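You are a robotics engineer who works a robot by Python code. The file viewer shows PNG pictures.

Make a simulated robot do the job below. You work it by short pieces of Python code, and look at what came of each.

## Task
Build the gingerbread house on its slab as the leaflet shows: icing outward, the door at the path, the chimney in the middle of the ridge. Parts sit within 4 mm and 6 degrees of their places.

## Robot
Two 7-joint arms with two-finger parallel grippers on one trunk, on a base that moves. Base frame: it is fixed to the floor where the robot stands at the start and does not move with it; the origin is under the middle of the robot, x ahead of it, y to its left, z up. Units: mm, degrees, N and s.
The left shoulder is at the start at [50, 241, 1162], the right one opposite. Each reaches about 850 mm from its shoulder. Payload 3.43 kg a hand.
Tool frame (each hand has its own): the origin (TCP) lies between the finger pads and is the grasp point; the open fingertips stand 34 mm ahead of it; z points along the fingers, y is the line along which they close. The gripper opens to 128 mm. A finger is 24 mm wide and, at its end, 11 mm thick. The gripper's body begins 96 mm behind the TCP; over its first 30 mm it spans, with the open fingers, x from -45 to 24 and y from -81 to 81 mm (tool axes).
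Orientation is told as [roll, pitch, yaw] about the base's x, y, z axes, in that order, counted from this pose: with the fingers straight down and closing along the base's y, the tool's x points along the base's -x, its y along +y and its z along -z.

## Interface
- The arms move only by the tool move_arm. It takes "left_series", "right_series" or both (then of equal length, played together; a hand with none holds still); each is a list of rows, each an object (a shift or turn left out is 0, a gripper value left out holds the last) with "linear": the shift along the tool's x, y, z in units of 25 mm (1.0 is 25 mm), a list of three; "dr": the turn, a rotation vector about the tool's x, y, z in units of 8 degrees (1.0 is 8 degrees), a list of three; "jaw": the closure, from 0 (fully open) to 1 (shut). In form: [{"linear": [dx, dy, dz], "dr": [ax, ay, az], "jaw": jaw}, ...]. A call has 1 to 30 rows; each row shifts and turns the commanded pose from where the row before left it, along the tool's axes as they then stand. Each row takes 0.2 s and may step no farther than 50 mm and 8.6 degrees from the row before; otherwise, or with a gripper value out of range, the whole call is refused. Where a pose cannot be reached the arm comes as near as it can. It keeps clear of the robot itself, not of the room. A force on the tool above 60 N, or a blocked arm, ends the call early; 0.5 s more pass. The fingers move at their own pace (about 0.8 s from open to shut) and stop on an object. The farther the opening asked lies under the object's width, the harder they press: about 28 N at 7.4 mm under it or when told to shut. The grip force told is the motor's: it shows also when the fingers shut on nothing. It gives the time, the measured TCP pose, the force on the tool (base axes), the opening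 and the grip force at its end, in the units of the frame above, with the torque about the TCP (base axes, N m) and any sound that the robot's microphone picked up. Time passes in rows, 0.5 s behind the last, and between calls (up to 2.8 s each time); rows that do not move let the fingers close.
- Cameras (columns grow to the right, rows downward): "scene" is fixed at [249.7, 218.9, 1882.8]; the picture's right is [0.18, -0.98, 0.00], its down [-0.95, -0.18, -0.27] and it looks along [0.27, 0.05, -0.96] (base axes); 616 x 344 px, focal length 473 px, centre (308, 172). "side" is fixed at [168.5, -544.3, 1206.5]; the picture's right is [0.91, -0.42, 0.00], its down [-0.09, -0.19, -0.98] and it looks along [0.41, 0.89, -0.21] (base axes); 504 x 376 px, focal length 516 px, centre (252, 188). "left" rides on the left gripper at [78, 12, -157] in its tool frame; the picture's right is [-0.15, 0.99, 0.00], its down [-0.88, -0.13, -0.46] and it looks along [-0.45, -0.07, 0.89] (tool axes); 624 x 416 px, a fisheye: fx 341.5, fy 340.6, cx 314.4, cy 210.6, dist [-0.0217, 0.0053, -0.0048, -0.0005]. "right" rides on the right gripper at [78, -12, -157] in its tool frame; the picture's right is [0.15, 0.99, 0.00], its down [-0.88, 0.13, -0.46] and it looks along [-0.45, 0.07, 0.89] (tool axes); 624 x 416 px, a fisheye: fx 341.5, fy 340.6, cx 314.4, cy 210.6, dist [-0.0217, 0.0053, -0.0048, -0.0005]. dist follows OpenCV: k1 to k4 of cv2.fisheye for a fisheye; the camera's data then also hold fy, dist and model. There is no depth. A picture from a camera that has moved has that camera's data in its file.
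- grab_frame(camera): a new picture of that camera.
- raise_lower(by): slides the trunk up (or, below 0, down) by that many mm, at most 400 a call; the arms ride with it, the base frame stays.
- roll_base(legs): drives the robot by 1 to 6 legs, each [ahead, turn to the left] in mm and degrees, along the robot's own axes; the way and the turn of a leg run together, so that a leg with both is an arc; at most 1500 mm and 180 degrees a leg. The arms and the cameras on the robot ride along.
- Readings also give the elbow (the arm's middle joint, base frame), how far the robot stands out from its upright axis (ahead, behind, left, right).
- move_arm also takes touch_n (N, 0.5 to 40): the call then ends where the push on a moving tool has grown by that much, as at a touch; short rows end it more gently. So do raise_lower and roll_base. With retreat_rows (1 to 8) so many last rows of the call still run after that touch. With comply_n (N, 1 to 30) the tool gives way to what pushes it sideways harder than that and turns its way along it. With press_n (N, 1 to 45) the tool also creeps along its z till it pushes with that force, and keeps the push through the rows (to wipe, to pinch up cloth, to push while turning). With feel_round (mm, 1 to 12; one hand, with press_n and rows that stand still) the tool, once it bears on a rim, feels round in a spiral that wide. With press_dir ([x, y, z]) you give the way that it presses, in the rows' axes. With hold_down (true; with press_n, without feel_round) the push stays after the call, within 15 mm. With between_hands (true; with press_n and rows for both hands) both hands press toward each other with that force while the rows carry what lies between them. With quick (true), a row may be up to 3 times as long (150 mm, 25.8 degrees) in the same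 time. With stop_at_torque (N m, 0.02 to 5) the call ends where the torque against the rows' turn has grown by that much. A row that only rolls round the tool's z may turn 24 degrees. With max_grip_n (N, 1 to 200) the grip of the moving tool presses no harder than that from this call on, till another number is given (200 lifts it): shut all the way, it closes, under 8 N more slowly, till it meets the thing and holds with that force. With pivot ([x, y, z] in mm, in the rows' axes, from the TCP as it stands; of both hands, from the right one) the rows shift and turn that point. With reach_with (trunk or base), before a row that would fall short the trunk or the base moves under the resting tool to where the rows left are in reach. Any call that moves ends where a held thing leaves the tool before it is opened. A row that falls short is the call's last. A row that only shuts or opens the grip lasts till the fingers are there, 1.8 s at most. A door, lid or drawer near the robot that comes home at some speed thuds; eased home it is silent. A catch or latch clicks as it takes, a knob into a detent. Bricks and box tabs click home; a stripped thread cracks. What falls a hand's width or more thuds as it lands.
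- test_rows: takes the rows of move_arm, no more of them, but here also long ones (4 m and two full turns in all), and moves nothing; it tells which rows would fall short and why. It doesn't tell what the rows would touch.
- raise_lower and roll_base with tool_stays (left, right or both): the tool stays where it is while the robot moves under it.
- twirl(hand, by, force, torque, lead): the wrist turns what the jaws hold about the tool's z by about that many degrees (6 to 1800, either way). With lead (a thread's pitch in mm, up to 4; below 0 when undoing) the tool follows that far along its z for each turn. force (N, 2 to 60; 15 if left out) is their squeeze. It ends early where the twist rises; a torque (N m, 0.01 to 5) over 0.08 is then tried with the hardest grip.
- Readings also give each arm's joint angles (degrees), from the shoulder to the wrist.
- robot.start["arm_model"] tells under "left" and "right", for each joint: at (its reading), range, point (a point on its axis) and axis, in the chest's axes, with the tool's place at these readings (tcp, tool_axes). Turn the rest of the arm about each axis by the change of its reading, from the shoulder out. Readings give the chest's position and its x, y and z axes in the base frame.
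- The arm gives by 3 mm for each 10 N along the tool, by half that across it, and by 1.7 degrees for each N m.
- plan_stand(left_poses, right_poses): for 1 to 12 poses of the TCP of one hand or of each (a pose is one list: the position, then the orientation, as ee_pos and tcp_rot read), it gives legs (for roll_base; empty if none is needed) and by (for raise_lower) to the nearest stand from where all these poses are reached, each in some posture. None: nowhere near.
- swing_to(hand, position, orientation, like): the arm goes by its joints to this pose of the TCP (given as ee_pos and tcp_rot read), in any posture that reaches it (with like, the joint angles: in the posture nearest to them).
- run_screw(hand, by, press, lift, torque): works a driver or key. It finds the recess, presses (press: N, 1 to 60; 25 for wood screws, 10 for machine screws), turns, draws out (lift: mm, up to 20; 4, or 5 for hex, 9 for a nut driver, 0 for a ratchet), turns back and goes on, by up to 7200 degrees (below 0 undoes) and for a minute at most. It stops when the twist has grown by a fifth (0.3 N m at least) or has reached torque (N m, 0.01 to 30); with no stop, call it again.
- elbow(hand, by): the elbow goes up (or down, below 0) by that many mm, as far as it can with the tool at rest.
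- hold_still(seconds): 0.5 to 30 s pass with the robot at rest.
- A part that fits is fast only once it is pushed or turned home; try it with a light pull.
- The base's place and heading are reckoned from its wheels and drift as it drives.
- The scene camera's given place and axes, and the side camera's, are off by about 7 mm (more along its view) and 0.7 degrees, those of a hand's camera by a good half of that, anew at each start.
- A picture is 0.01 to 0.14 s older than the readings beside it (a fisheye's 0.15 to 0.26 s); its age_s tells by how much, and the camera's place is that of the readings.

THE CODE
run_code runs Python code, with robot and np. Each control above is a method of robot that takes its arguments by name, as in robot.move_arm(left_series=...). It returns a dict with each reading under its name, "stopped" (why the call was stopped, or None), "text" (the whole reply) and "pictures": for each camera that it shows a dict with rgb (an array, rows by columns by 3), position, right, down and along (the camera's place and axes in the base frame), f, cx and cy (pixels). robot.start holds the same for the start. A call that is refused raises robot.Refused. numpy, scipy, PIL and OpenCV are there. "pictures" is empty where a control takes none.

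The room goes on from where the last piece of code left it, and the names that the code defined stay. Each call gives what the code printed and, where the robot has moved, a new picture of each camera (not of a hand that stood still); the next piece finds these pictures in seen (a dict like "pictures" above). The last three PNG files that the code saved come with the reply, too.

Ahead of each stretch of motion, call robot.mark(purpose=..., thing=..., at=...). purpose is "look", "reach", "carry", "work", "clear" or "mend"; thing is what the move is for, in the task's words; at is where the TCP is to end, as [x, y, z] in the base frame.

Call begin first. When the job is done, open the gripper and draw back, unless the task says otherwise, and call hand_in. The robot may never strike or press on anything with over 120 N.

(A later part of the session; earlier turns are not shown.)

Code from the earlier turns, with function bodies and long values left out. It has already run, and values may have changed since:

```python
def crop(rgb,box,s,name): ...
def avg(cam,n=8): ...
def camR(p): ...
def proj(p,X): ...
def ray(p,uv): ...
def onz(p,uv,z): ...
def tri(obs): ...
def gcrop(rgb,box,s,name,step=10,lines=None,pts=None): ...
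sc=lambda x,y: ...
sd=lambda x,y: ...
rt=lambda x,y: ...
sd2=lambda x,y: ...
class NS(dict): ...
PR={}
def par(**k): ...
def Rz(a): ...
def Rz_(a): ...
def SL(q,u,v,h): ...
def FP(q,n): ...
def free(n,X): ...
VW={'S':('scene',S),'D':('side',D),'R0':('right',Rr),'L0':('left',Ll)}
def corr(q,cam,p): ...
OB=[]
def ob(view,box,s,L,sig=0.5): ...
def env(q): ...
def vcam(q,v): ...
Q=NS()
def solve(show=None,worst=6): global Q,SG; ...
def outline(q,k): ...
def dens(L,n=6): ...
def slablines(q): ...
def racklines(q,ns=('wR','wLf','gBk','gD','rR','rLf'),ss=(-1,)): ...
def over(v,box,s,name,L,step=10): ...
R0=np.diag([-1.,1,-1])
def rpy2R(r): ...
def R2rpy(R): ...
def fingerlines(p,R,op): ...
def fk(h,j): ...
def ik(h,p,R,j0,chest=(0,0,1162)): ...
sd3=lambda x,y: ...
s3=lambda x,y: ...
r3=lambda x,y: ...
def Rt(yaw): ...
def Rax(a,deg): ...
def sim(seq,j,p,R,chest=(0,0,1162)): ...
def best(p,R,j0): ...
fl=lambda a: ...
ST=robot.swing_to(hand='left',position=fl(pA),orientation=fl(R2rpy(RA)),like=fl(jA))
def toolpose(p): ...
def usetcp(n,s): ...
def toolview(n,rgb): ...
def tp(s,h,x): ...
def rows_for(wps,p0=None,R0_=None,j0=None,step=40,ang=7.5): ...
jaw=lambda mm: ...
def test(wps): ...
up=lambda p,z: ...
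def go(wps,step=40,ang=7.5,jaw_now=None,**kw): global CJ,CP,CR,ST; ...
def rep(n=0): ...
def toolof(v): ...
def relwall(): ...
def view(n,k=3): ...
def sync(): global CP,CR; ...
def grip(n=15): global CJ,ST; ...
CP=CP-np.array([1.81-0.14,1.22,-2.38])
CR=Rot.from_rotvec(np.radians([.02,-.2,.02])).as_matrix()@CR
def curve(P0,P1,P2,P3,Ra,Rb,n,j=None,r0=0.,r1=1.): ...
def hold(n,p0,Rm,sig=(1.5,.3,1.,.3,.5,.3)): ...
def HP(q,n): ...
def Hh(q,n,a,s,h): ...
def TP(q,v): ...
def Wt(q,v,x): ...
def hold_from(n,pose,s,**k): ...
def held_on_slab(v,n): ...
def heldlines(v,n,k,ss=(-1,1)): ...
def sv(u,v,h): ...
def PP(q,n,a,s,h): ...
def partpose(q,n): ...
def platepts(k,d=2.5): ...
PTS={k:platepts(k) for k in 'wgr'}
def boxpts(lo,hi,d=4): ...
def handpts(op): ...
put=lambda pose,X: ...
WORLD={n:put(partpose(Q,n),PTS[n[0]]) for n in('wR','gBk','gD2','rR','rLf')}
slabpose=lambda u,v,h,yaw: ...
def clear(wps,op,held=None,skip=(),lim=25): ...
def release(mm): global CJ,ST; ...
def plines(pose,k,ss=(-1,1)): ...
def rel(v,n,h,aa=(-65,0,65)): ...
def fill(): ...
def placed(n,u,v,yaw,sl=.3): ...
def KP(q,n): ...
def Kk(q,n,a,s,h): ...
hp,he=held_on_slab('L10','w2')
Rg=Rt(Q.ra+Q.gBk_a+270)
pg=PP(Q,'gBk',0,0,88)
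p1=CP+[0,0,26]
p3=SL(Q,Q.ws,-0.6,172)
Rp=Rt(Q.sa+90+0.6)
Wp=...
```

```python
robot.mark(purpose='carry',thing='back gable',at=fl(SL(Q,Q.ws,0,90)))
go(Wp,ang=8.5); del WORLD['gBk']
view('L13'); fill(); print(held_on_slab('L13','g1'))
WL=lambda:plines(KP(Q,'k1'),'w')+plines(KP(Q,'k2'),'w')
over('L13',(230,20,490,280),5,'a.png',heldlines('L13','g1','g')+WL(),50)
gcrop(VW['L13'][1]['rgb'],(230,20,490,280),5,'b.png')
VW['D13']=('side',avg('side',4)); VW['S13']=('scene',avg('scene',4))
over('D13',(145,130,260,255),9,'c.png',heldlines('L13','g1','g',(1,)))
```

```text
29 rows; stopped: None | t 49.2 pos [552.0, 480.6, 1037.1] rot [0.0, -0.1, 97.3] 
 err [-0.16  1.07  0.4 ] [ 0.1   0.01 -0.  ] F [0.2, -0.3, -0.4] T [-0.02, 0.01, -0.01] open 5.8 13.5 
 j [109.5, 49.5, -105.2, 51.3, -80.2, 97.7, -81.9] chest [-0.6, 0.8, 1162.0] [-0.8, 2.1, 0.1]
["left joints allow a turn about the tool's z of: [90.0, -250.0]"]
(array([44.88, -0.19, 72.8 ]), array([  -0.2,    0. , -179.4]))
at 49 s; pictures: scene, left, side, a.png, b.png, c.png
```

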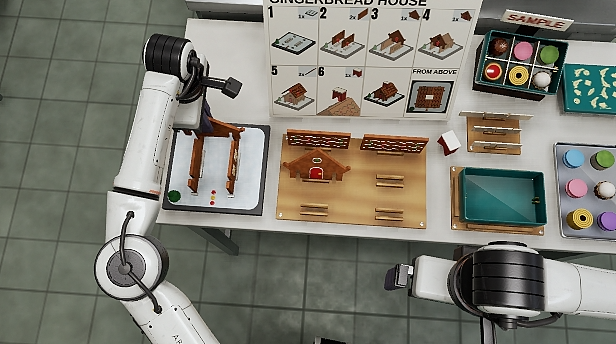

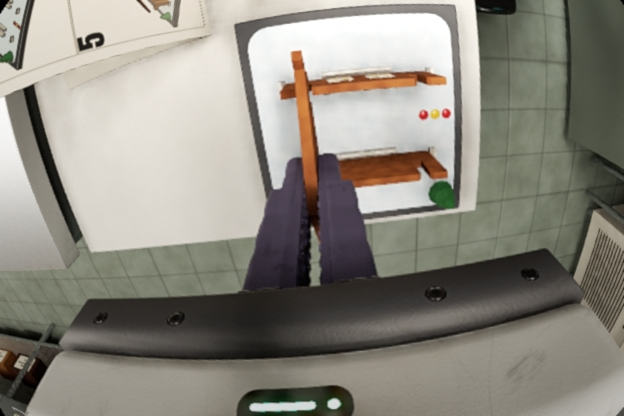

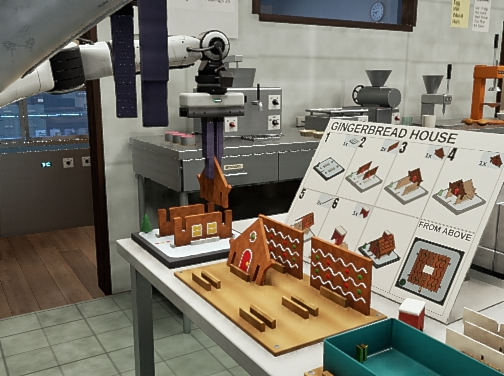

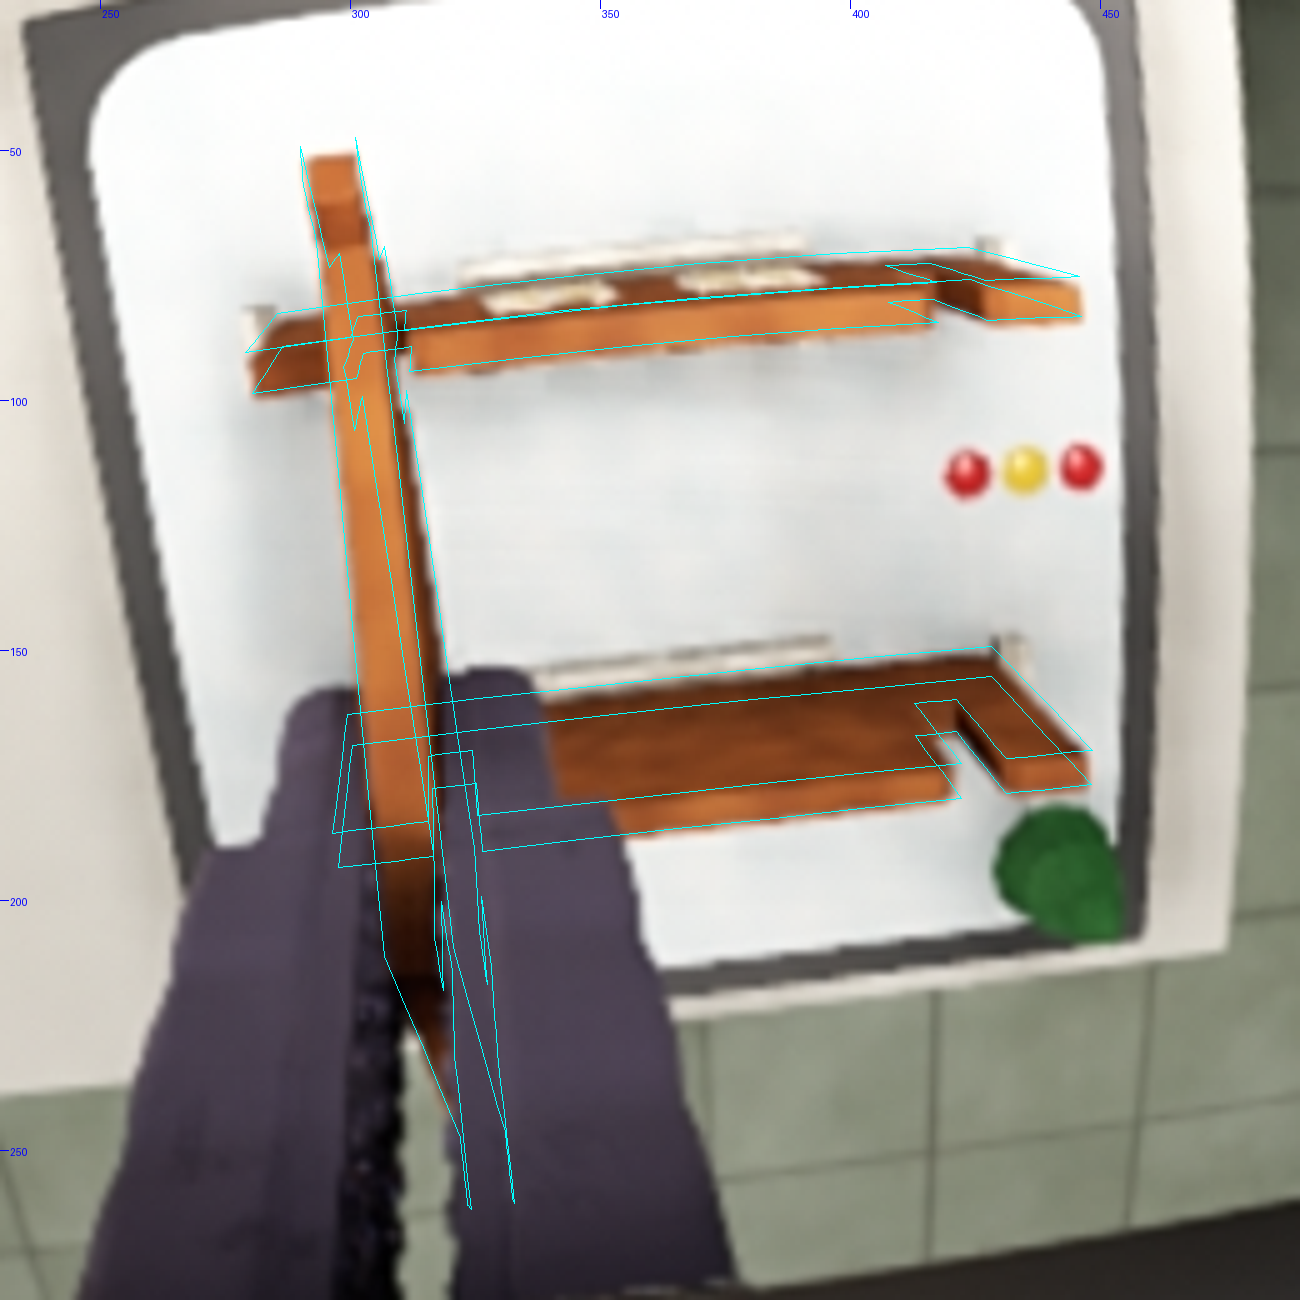

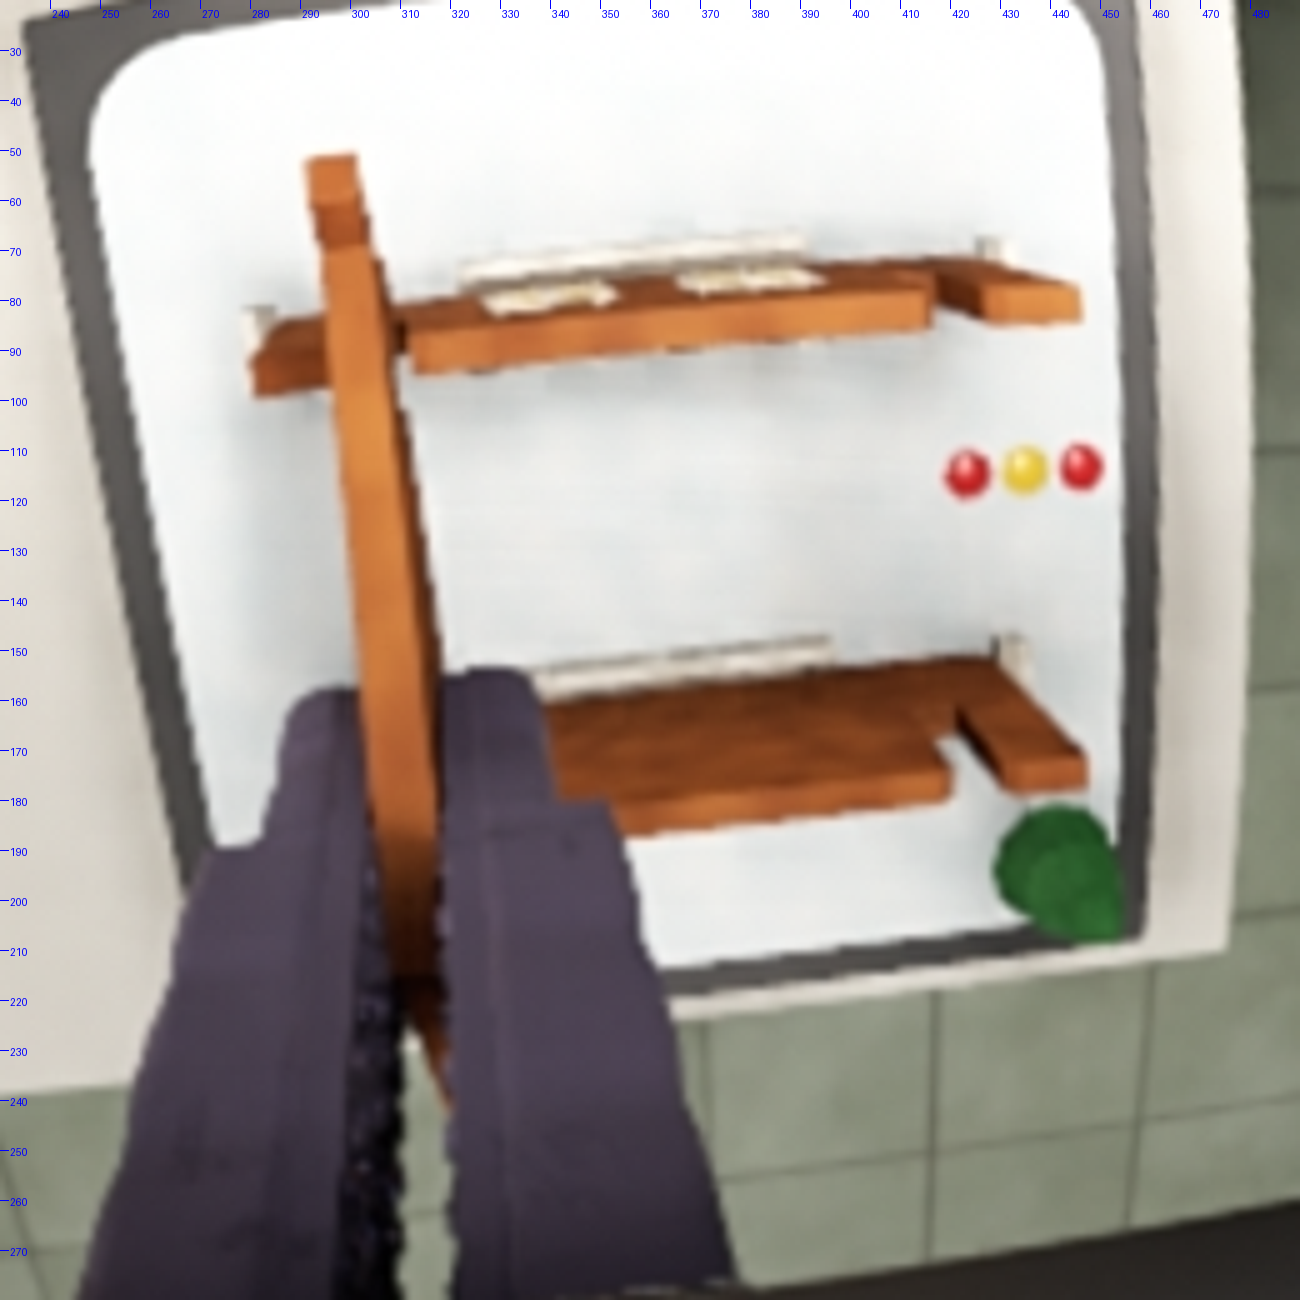

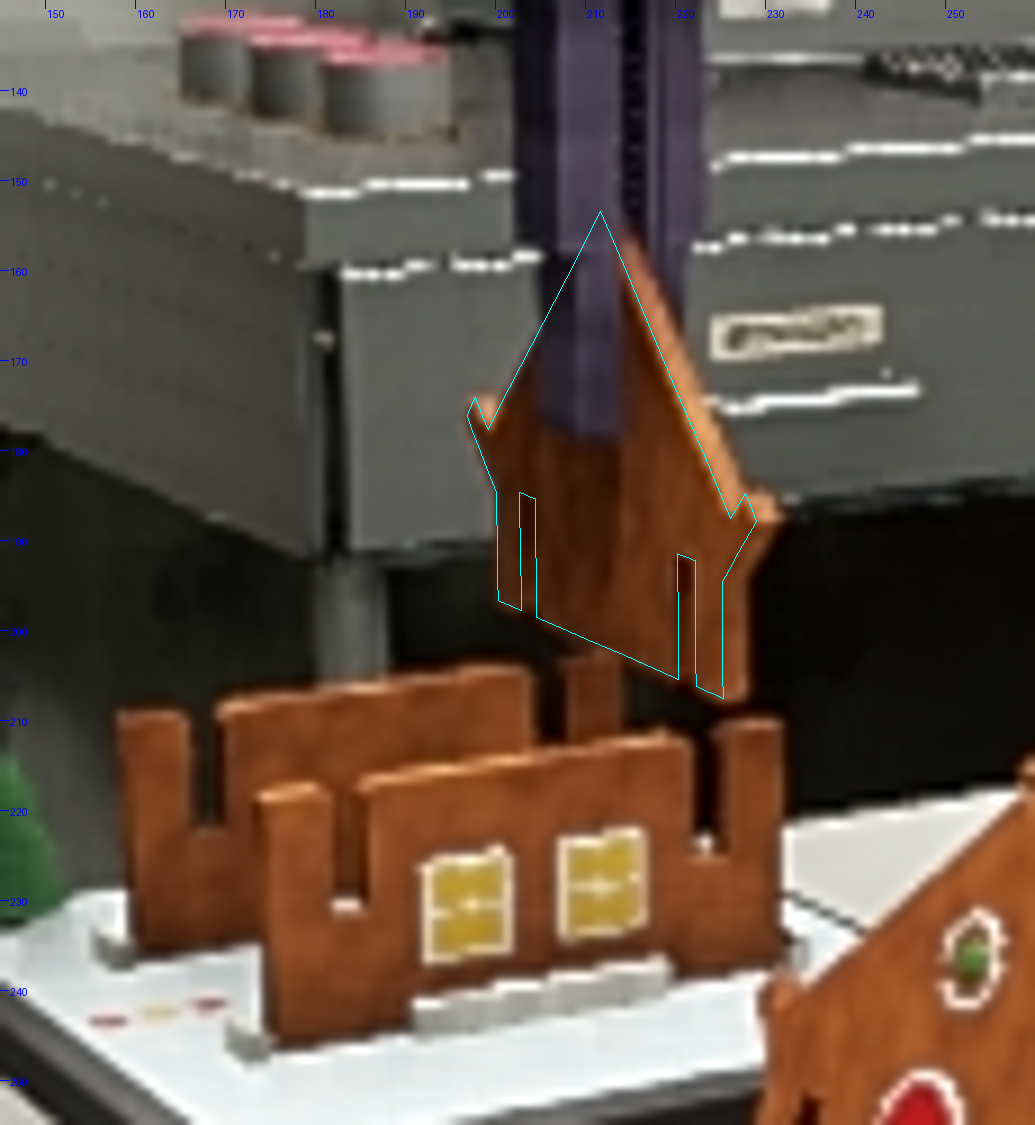

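```python
ob('L11',(200,0),4.2,[("P('gBk',-gea,-1,geh)",513,1108),("P('gBk',-gea,1,geh)",553,1103),("P('gBk',gea,-1,geh)",373,215),("P('gBk',gea,1,geh)",420,208),("P('gBk',0,-1,gH)",446,905),("P('rR',rL,-1,0)",842,200),("P('rR',rL,-1,rW)",1021,206),("P('rR',rL,1,rW)",1073,207),("P('rLf',-rL,-1,0)",820,41),("P('gD2',-gB,-1,0)",352,30),("P('gD2',-gea,-1,geh)",453,85),("P('gD2',-gea,1,geh)",500,79)])
ob('T',(230,20),5,[("H('g1',gea,-1,geh)",304,159),("H('g1',gea,1,geh)",357,152),("H('g1',gna,-1,gnh)",321,251),("H('g1',gna,1,gnh)",369,245),("H('g1',0,0,gH)",418,975)])
ob('L13',(230,20),5,[("K('k1',wL,-1,wH)",1080,285),("K('k1',wL,1,wH)",1083,321),("K('k1',-wL,-1,wH)",251,361),("K('k1',-wL,1,wH)",256,400),("K('k2',-wL,1,wH)",1088,753),("K('k2',-wL,-1,wH)",1087,789),("K('k2',-wL,1,0)",993,655),("B(d2,0,.5)",967,474),("B(d1,0,.5)",1025,469),("B(d0,0,.5)",1081,467),("B(sh,-sv,-ice)",21,21),("B(-sh,sv,-ice)",1145,937)])
ob('D',(145,130),9,[("W('L13',H('g1',gB,1,0))",723,700),("W('L13',H('g1',gB,-1,0))",749,697),("W('L13',H('g1',gea,-1,geh))",782,519),("W('L13',H('g1',-gB,1,0))",498,602),("K('k2',-wL,1,wH)",123,719),("K('k2',wL,1,wH)",620,658),("K('k2',-wL,1,0)",134,962)])
solve(['g1','L13','L11','k1','k2','flr','gs','ge','gn','gH','ws','t','gD2'],5)
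print(held_on_slab('L13','g1'),HP(Q,'g1')[0]); rel('L11','gBk',0)
def slots(v,n,e):
    Rs=Rz_(Q.sa); f=lambda X:(Rs.T@(X-SL(Q,0,0,0))).round(2)
    print('gable slot mouths',[f(Wt(Q,v,Hh(Q,n,a*Q.gs,0,0))) for a in(-1,1)],'wall slots',f(Kk(Q,'k1',-e*Q.ws,0,Q.wH)),f(Kk(Q,'k2',e*Q.ws,0,Q.wH)))
slots('L13','g1',1)
```

```text
rms {'S': 0.25, 'D': 0.32, 'R0': 0.38, 'L0': 0.3, 'L1': 0.31, 'T': 0.47, 'L2': 0.27, 'L4': 0.41, 'L6': 0.44, 'L8': 0.49, 'L9': 0.25, 'L10': 0.22, 'L11': 0.31, 'L13': 0.37}
   L8 B(rl,-ry+rg,rh) [ 0.99 -1.68]
   L8 B(-rl,-ry+rg,rh) [ 0.61 -1.82]
   L6 P('wR',wL,1,wH) [-1.69  0.02]
   D W('L4',[0,fty,fz]) [ 0.42 -1.59]
   L4 P('wR',wL,-1,0) [-1.19 -0.94]
t=6.38±0.07; ws=44.95±0.15; wsw=4.05±0.13; wsh=28.16±0.32; gH=105.11±0.35; gs=40.73±0.55; gsw=4.24±0.52; gsh=29.77±0.45; gna=61.99±0.18; gnh=42.65±0.35; gea=73.63±0.15; geh=43.97±0.31; tc_0=359.60±1.13; tc_1=583.87±3.64; tc_2=856.56±2.13; gD2_x=522.10±0.37; gD2_y=252.38±0.36; gD2_l=19.72±0.24; gD2_a=0.08±0.20; flr=1.44±0.47; k1_u=0.56±0.19; k1_v=-40.86±0.24; k1_a=89.93±0.12; k1_l=0.12±0.19; k1_z=0.01±0.10; k1_p=0.01±0.05; k2_u=-0.20±0.29; k2_v=39.74±0.33; k2_a=-90.28±0.26; k2_l=0.13±0.27; k2_z=-0.00±0.10; k2_p=-0.01±0.05; L11_e0=0.64±0.47; L11_e1=0.88±0.51; L11_e2=-0.97±0.48; L11_e3=0.02±0.08; L11_e4=-0.08±0.09; L11_e5=0.02±0.08; g1_h0=-1.59±0.28; g1_h1=-0.15±0.20; g1_h2=0.02±0.66; g1_h3=-0.17±0.24; g1_h4=0.41±0.33; g1_h5=0.11±0.20; L13_e0=0.33±0.48; L13_e1=-0.78±0.52; L13_e2=0.19±0.47; L13_e3=-0.03±0.08; L13_e4=0.02±0.08; L13_e5=-0.04±0.08
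(array([44.98, -0.02, 72.77]), array([   0.24,   -0.19, -179.55])) [-0.27  0.06 88.62]
part in tool [array([-65.1 ,  -1.15,  87.32]), array([-0.1 , -1.02, 87.44]), array([64.9 , -0.89, 87.56])]
gable slot mouths [array([44.66, 40.71, 72.6 ]), array([ 45.31, -40.74,  72.94])] wall slots [ 45.52 -40.79  59.91] [44.75 39.39 59.9 ]
at 49 s; pictures: none, as the robot has not moved
```

```python
c0=CP.copy()
go([(c0+sv(.1,-.5,-8),CR,None,3),(c0+sv(.1,-.5,-22),CR,None,2.5),(c0+sv(.1,-.5,-66),CR,None,5),(c0+sv(.1,-.5,-71.6),CR,None,1.2)],touch_n=6)
view('L14'); fill(); print(held_on_slab('L14','g1'))
VW['D14']=('side',avg('side',4))
over('D14',(145,165,260,255),10,'c.png',plines(slabpose(45.1,-.6,Q.flr,180.4),'g',(1,))+plines(KP(Q,'k1'),'w',(-1,)))
gcrop(VW['L14'][1]['rgb'],(230,20,530,290),4.5,'b.png')
```

```text
23 rows; stopped: None | t 54.1 pos [553.1, 479.1, 964.9] rot [-0.1, 0.1, 97.4] 
 err [ 0.78  0.06 -0.2 ] [-0.09 -0.11  0.1 ] F [0.3, 0.1, -0.8] T [0.02, 0.0, -0.01] open 5.8 13.5 
 j [103.6, 51.8, -108.0, 55.9, -79.1, 88.8, -80.0] chest [-0.6, 0.7, 1161.9] [-0.8, 2.1, 0.1]
["left joints allow a turn about the tool's z of: [90.0, -250.0]"]
(array([45.87, -0.99,  0.43]), array([   0.41,   -0.07, -179.41]))
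at 54 s; pictures: scene, left, side, c.png, b.png
```

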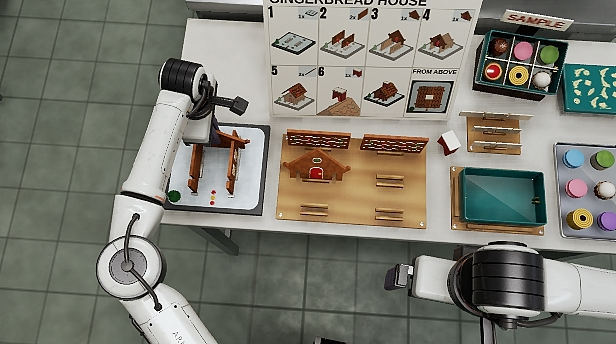

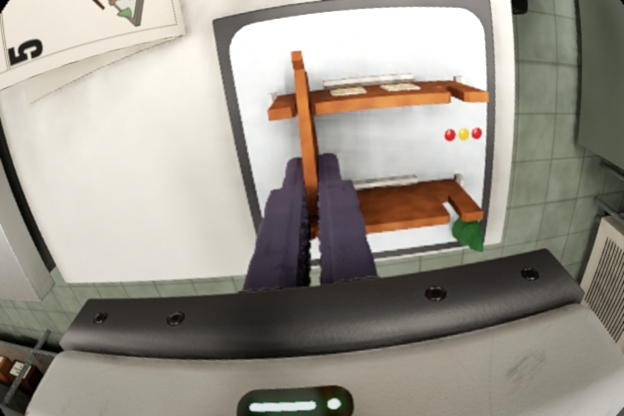

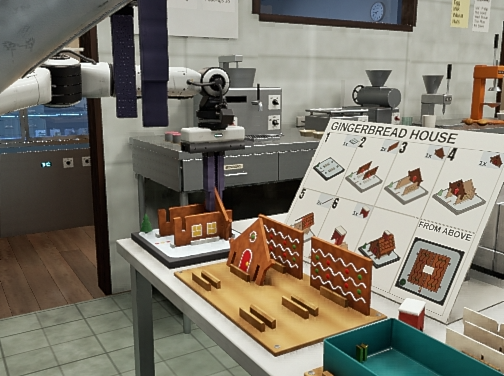

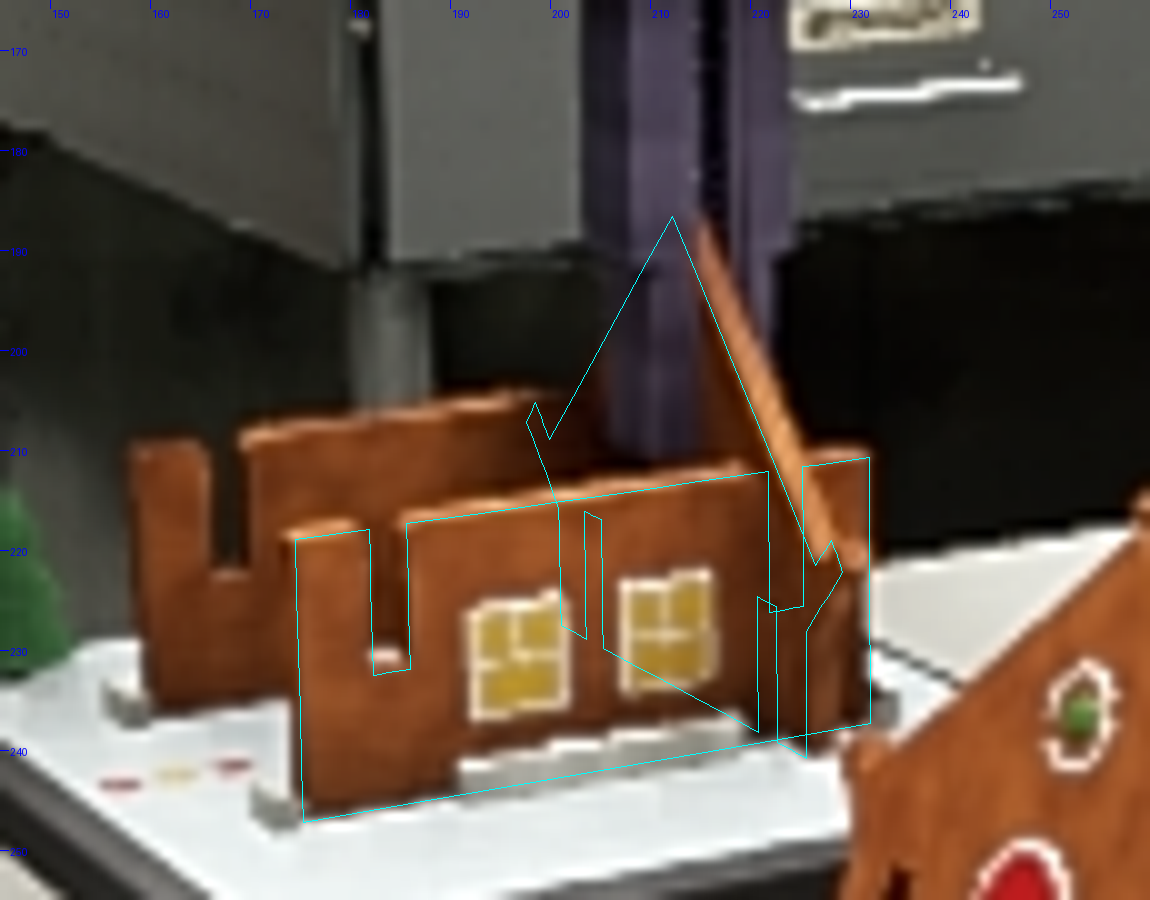

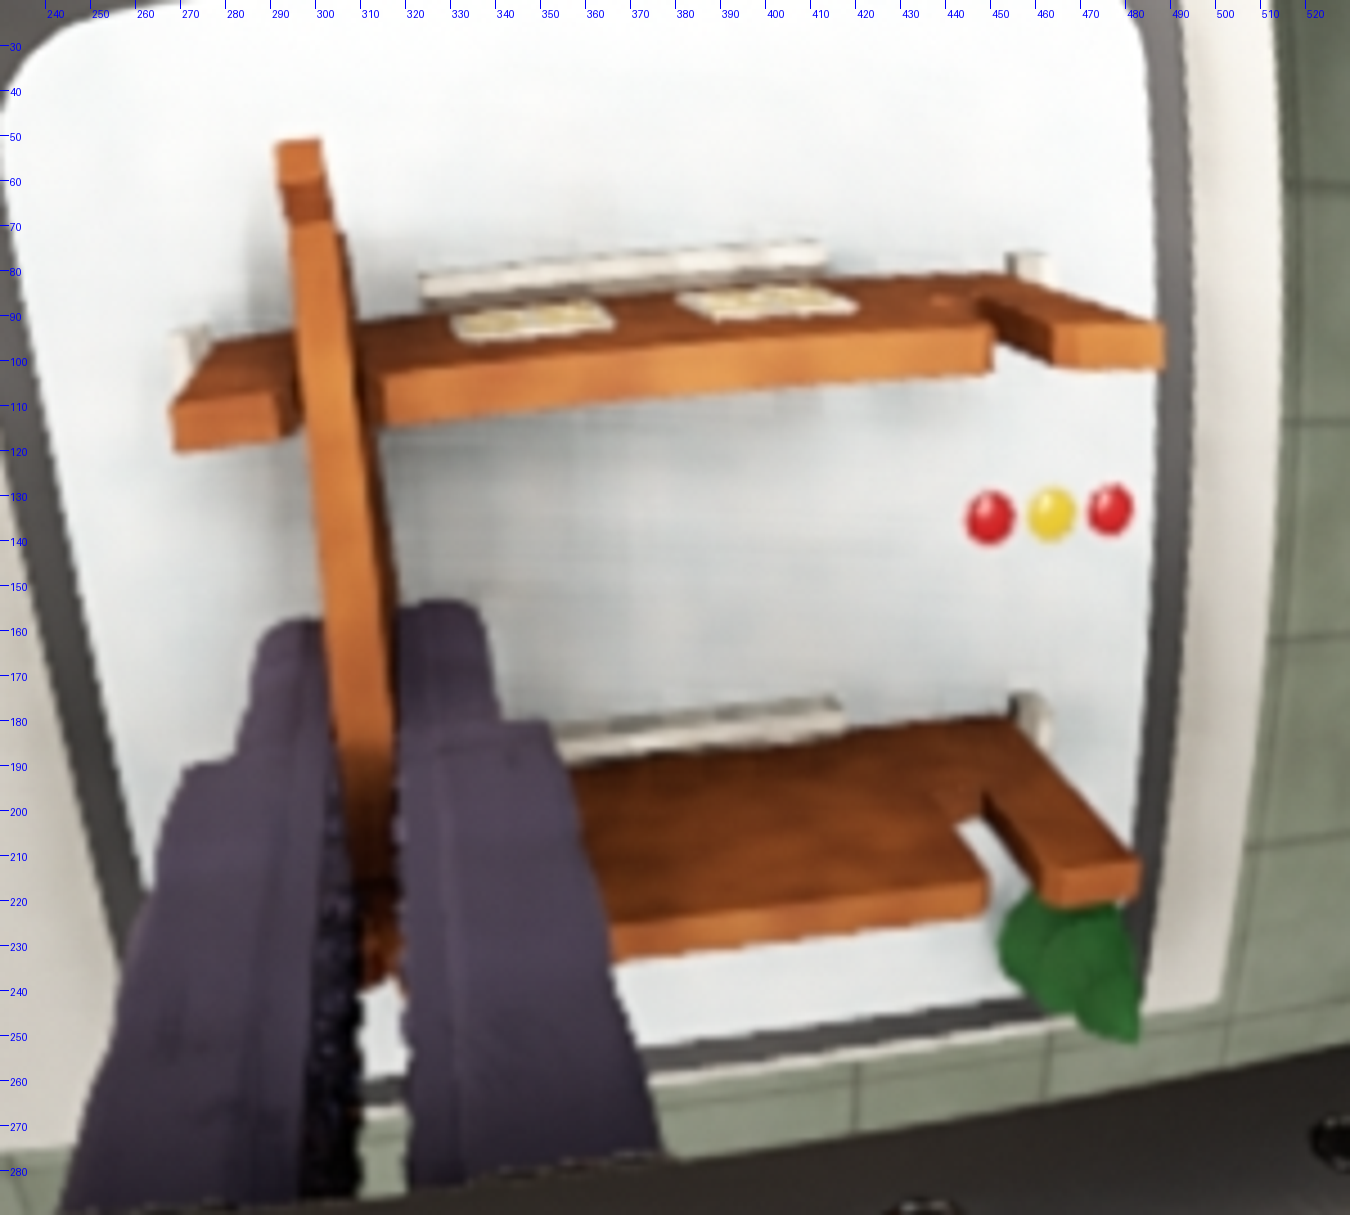

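```python
def replace(n,old,su=.6,sv_=.6,sa=.5):
    placed(n,0,0,0); PR[n+'_u']=(Q[old+'_u'],su); PR[n+'_v']=(Q[old+'_v'],sv_); PR[n+'_a']=(Q[old+'_a'],sa); fill()
replace('k1b','k1'); replace('k2b','k2')
ob('L14',(230,20),4.5,[("K('k1b',wL,-1,wH)",1163,323),("K('k1b',wL,1,wH)",1165,369),("K('k1b',-wL,-1,wH)",168,404),("K('k1b',-wL,1,wH)",175,455),("K('k1b',-ws-wch,1,wH)",280,440),("K('k1b',-ws+wch,1,wH)",388,428),("K('k2b',-wL,1,wH)",1141,857),("K('k2b',-wL,-1,wH)",1137,895),("K('k2b',-wL,1,0)",1010,714),("B(d2,0,.5)",989,517),("B(d1,0,.5)",1051,513),("B(d0,0,.5)",1110,509)])
solve(['g1','L14','k1','k2','flr'],2)
print(held_on_slab('L14','g1'))
go([(CP+sv(-.3,0,-1.3),CR,None,.7)],touch_n=6)
```

```text
rms {'S': 0.25, 'D': 0.32, 'R0': 0.38, 'L0': 0.3, 'L1': 0.31, 'T': 0.48, 'L2': 0.27, 'L4': 0.41, 'L6': 0.43, 'L8': 0.49, 'L9': 0.24, 'L10': 0.22, 'L11': 0.31, 'L13': 0.36, 'L14': 0.26}
   L8 B(rl,-ry+rg,rh) [ 0.98 -1.68]
   L8 B(-rl,-ry+rg,rh) [ 0.61 -1.79]
flr=1.65±0.46; k1_u=0.56±0.19; k1_v=-40.84±0.23; k1_a=89.94±0.12; k1_l=0.11±0.19; k1_z=-0.00±0.10; k1_p=0.01±0.05; k2_u=-0.17±0.29; k2_v=39.74±0.33; k2_a=-90.28±0.26; k2_l=0.12±0.27; k2_z=-0.01±0.10; k2_p=-0.01±0.05; g1_h0=-1.58±0.28; g1_h1=-0.13±0.20; g1_h2=0.01±0.66; g1_h3=-0.18±0.24; g1_h4=0.41±0.33; g1_h5=0.12±0.20; L14_e0=-0.75±0.53; L14_e1=0.05±0.48; L14_e2=0.41±0.49; L14_e3=0.01±0.09; L14_e4=0.08±0.10; L14_e5=0.00±0.09; k1b_u=0.31±0.32; k1b_v=-40.47±0.37; k1b_a=89.87±0.16; k1b_l=0.08±0.28; k1b_z=0.01±0.10; k1b_p=0.00±0.05; k2b_u=-0.61±0.35; k2b_v=39.69±0.46; k2b_a=-90.26±0.40; k2b_l=0.17±0.27; k2b_z=0.00±0.10; k2b_p=-0.00±0.05
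(array([44.64, -0.75,  0.99]), array([   0.39,   -0.16, -179.41]))
2 rows; stopped: None | t 54.7 pos [552.5, 478.5, 966.3] rot [-0.1, 0.1, 97.4] 
 err [ 0.48 -0.51  2.5 ] [-0.09 -0.11  0.1 ] F [-0.7, 0.7, 1.3] T [-0.11, 0.04, 0.0] open 5.8 13.8 
 j [103.6, 52.0, -108.0, 56.3, -79.1, 88.7, -79.9] chest [-0.8, 0.7, 1162.0] [-0.8, 2.1, 0.1]
["left joints allow a turn about the tool's z of: [90.0, -250.0]"]
at 55 s; pictures: scene, side
```

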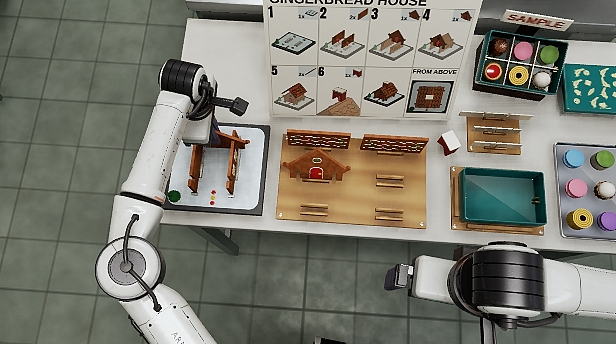

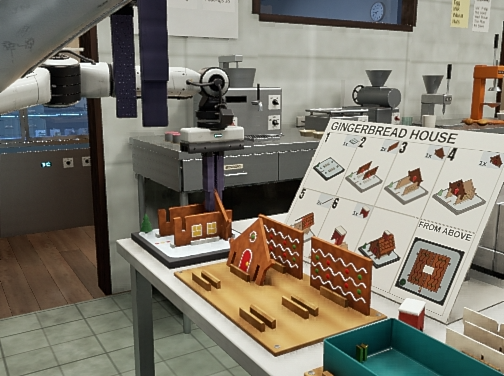

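```python
placed('k3',44.7,-.75,180.6,1.); fill()
WORLD['back']=put(KP(Q,'k3'),PTS['g'])
gp,gR=partpose(Q,'gD2'); Rg=gR@Rz_(90)@R0
G=lambda a,h:gp+gR@[0,a,h]
p1=CP+[0,0,64]; p3=G(75,135)
Wp=[(p1,CR,None,17)]+curve(p1,p1+sv(0,-15,25),p3+[-5,45,25],p3,CR,Rg,7)+curve(p3,G(45,120),G(0,108),G(0,94),Rg,Rg,7)+[(G(0,88),Rg,None,3)]
clear(Wp,24,lim=50)
print(robot.test_rows(left_series=rows_for(Wp,ang=8.5))['text'])
j=ST['left_joint angles']
for w in Wp[::2]:
    j,e=ik('left',w[0],w[1],j); print(j.round(0),round(e,1))
```

```text
rows 20 clearances {'wall1': (23.5, np.float64(0.1)), 'wall2': (25.1, np.float64(0.1)), 'back': (8.7, np.float64(0.7)), 'rLf': (10.5, np.float64(15.0)), 'gD2': (8.1, np.float64(15.0)), 'railrLf': (39.3, np.float64(16.0)), 'railgD': (37.6, np.float64(16.0))}
every row is in reach
[ 110.   50. -107.   53.  -79.   96.  -81.] 0.0
[ 109.   43. -107.   46.  -77.  102.  -82.] 0.0
[ 106.   37. -107.   42.  -74.  106.  -78.] 0.0
[ 102.   29. -106.   37.  -71.  109.  -76.] 0.0
[  99.   24. -106.   34.  -70.  110.  -74.] 0.0
[  99.   23. -105.   37.  -69.  108.  -69.] 0.0
[  98.   22. -105.   40.  -68.  106.  -66.] 0.0
[  97.   23. -105.   42.  -68.  104.  -64.] 0.0
at 55 s; pictures: scene, side
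```

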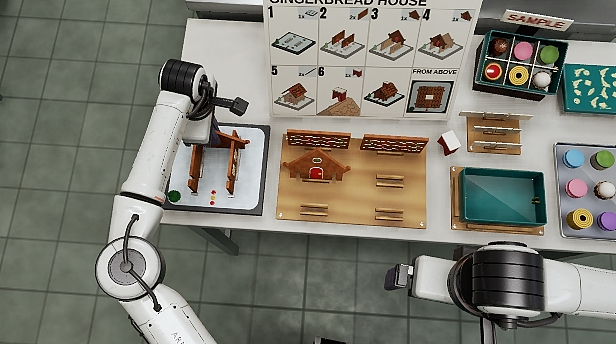

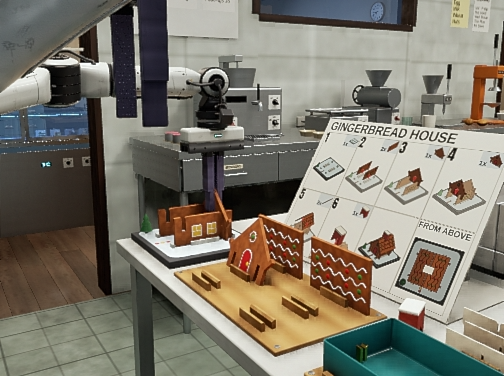

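```python
robot.mark(purpose='clear',thing='back gable',at=fl(p1))
release(24)
robot.mark(purpose='reach',thing='door gable',at=fl(G(0,88)))
go(Wp,ang=8.5)
view('L15'); fill(); rel('L15','gD2',44)
over('L15',(130,0,450,290),4.2,'a.png',racklines(Q,('gD2','rLf'),(-1,1)),50)
gcrop(VW['L15'][1]['rgb'],(130,0,450,290),4.2,'b.png')
VW['D15']=('side',avg('side',4))
over('D15',(145,165,300,295),8,'c.png',plines(KP(Q,'k3'),'g',(1,))+plines(KP(Q,'k1b'),'w',(-1,))+racklines(Q,('gD2','rLf')))
```

```text
1 rows; stopped: None | t 55.5 pos [552.4, 479.7, 964.2] rot [0.0, 0.0, 97.3] 
 err [0.38 0.69 0.4 ] [ 0.  0. -0.] F [0.0, 0.0, -1.0] T [-0.03, -0.03, -0.01] open 23.8 0.0 
 j [103.5, 52.0, -108.0, 56.2, -79.1, 88.6, -79.9] chest [-0.7, 0.7, 1161.9] [-0.8, 2.1, 0.1]
["left joints allow a turn about the tool's z of: [90.0, -250.0]"]
20 rows; stopped: None | t 59.8 pos [552.3, 255.4, 952.1] rot [19.6, -0.1, 96.8] 
 err [ 0.62 -0.43  0.74] [ 0.11 -0.1   0.02] F [-0.3, -0.3, 0.3] T [-0.04, 0.0, 0.02] open 23.8 0.1 
 j [97.1, 23.2, -105.9, 43.9, -67.5, 103.3, -63.1] chest [0.9, -1.3, 1160.1] [-0.8, 2.1, 0.1]
["left joints allow a turn about the tool's z of: [110.0, -240.0]"]
part in tool [array([64.57,  0.43, 44.79]), array([-0.43,  0.37, 44.89]), array([-65.43,   0.31,  44.99])]
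at 60 s; pictures: scene, left, side, a.png, b.png, c.png
```

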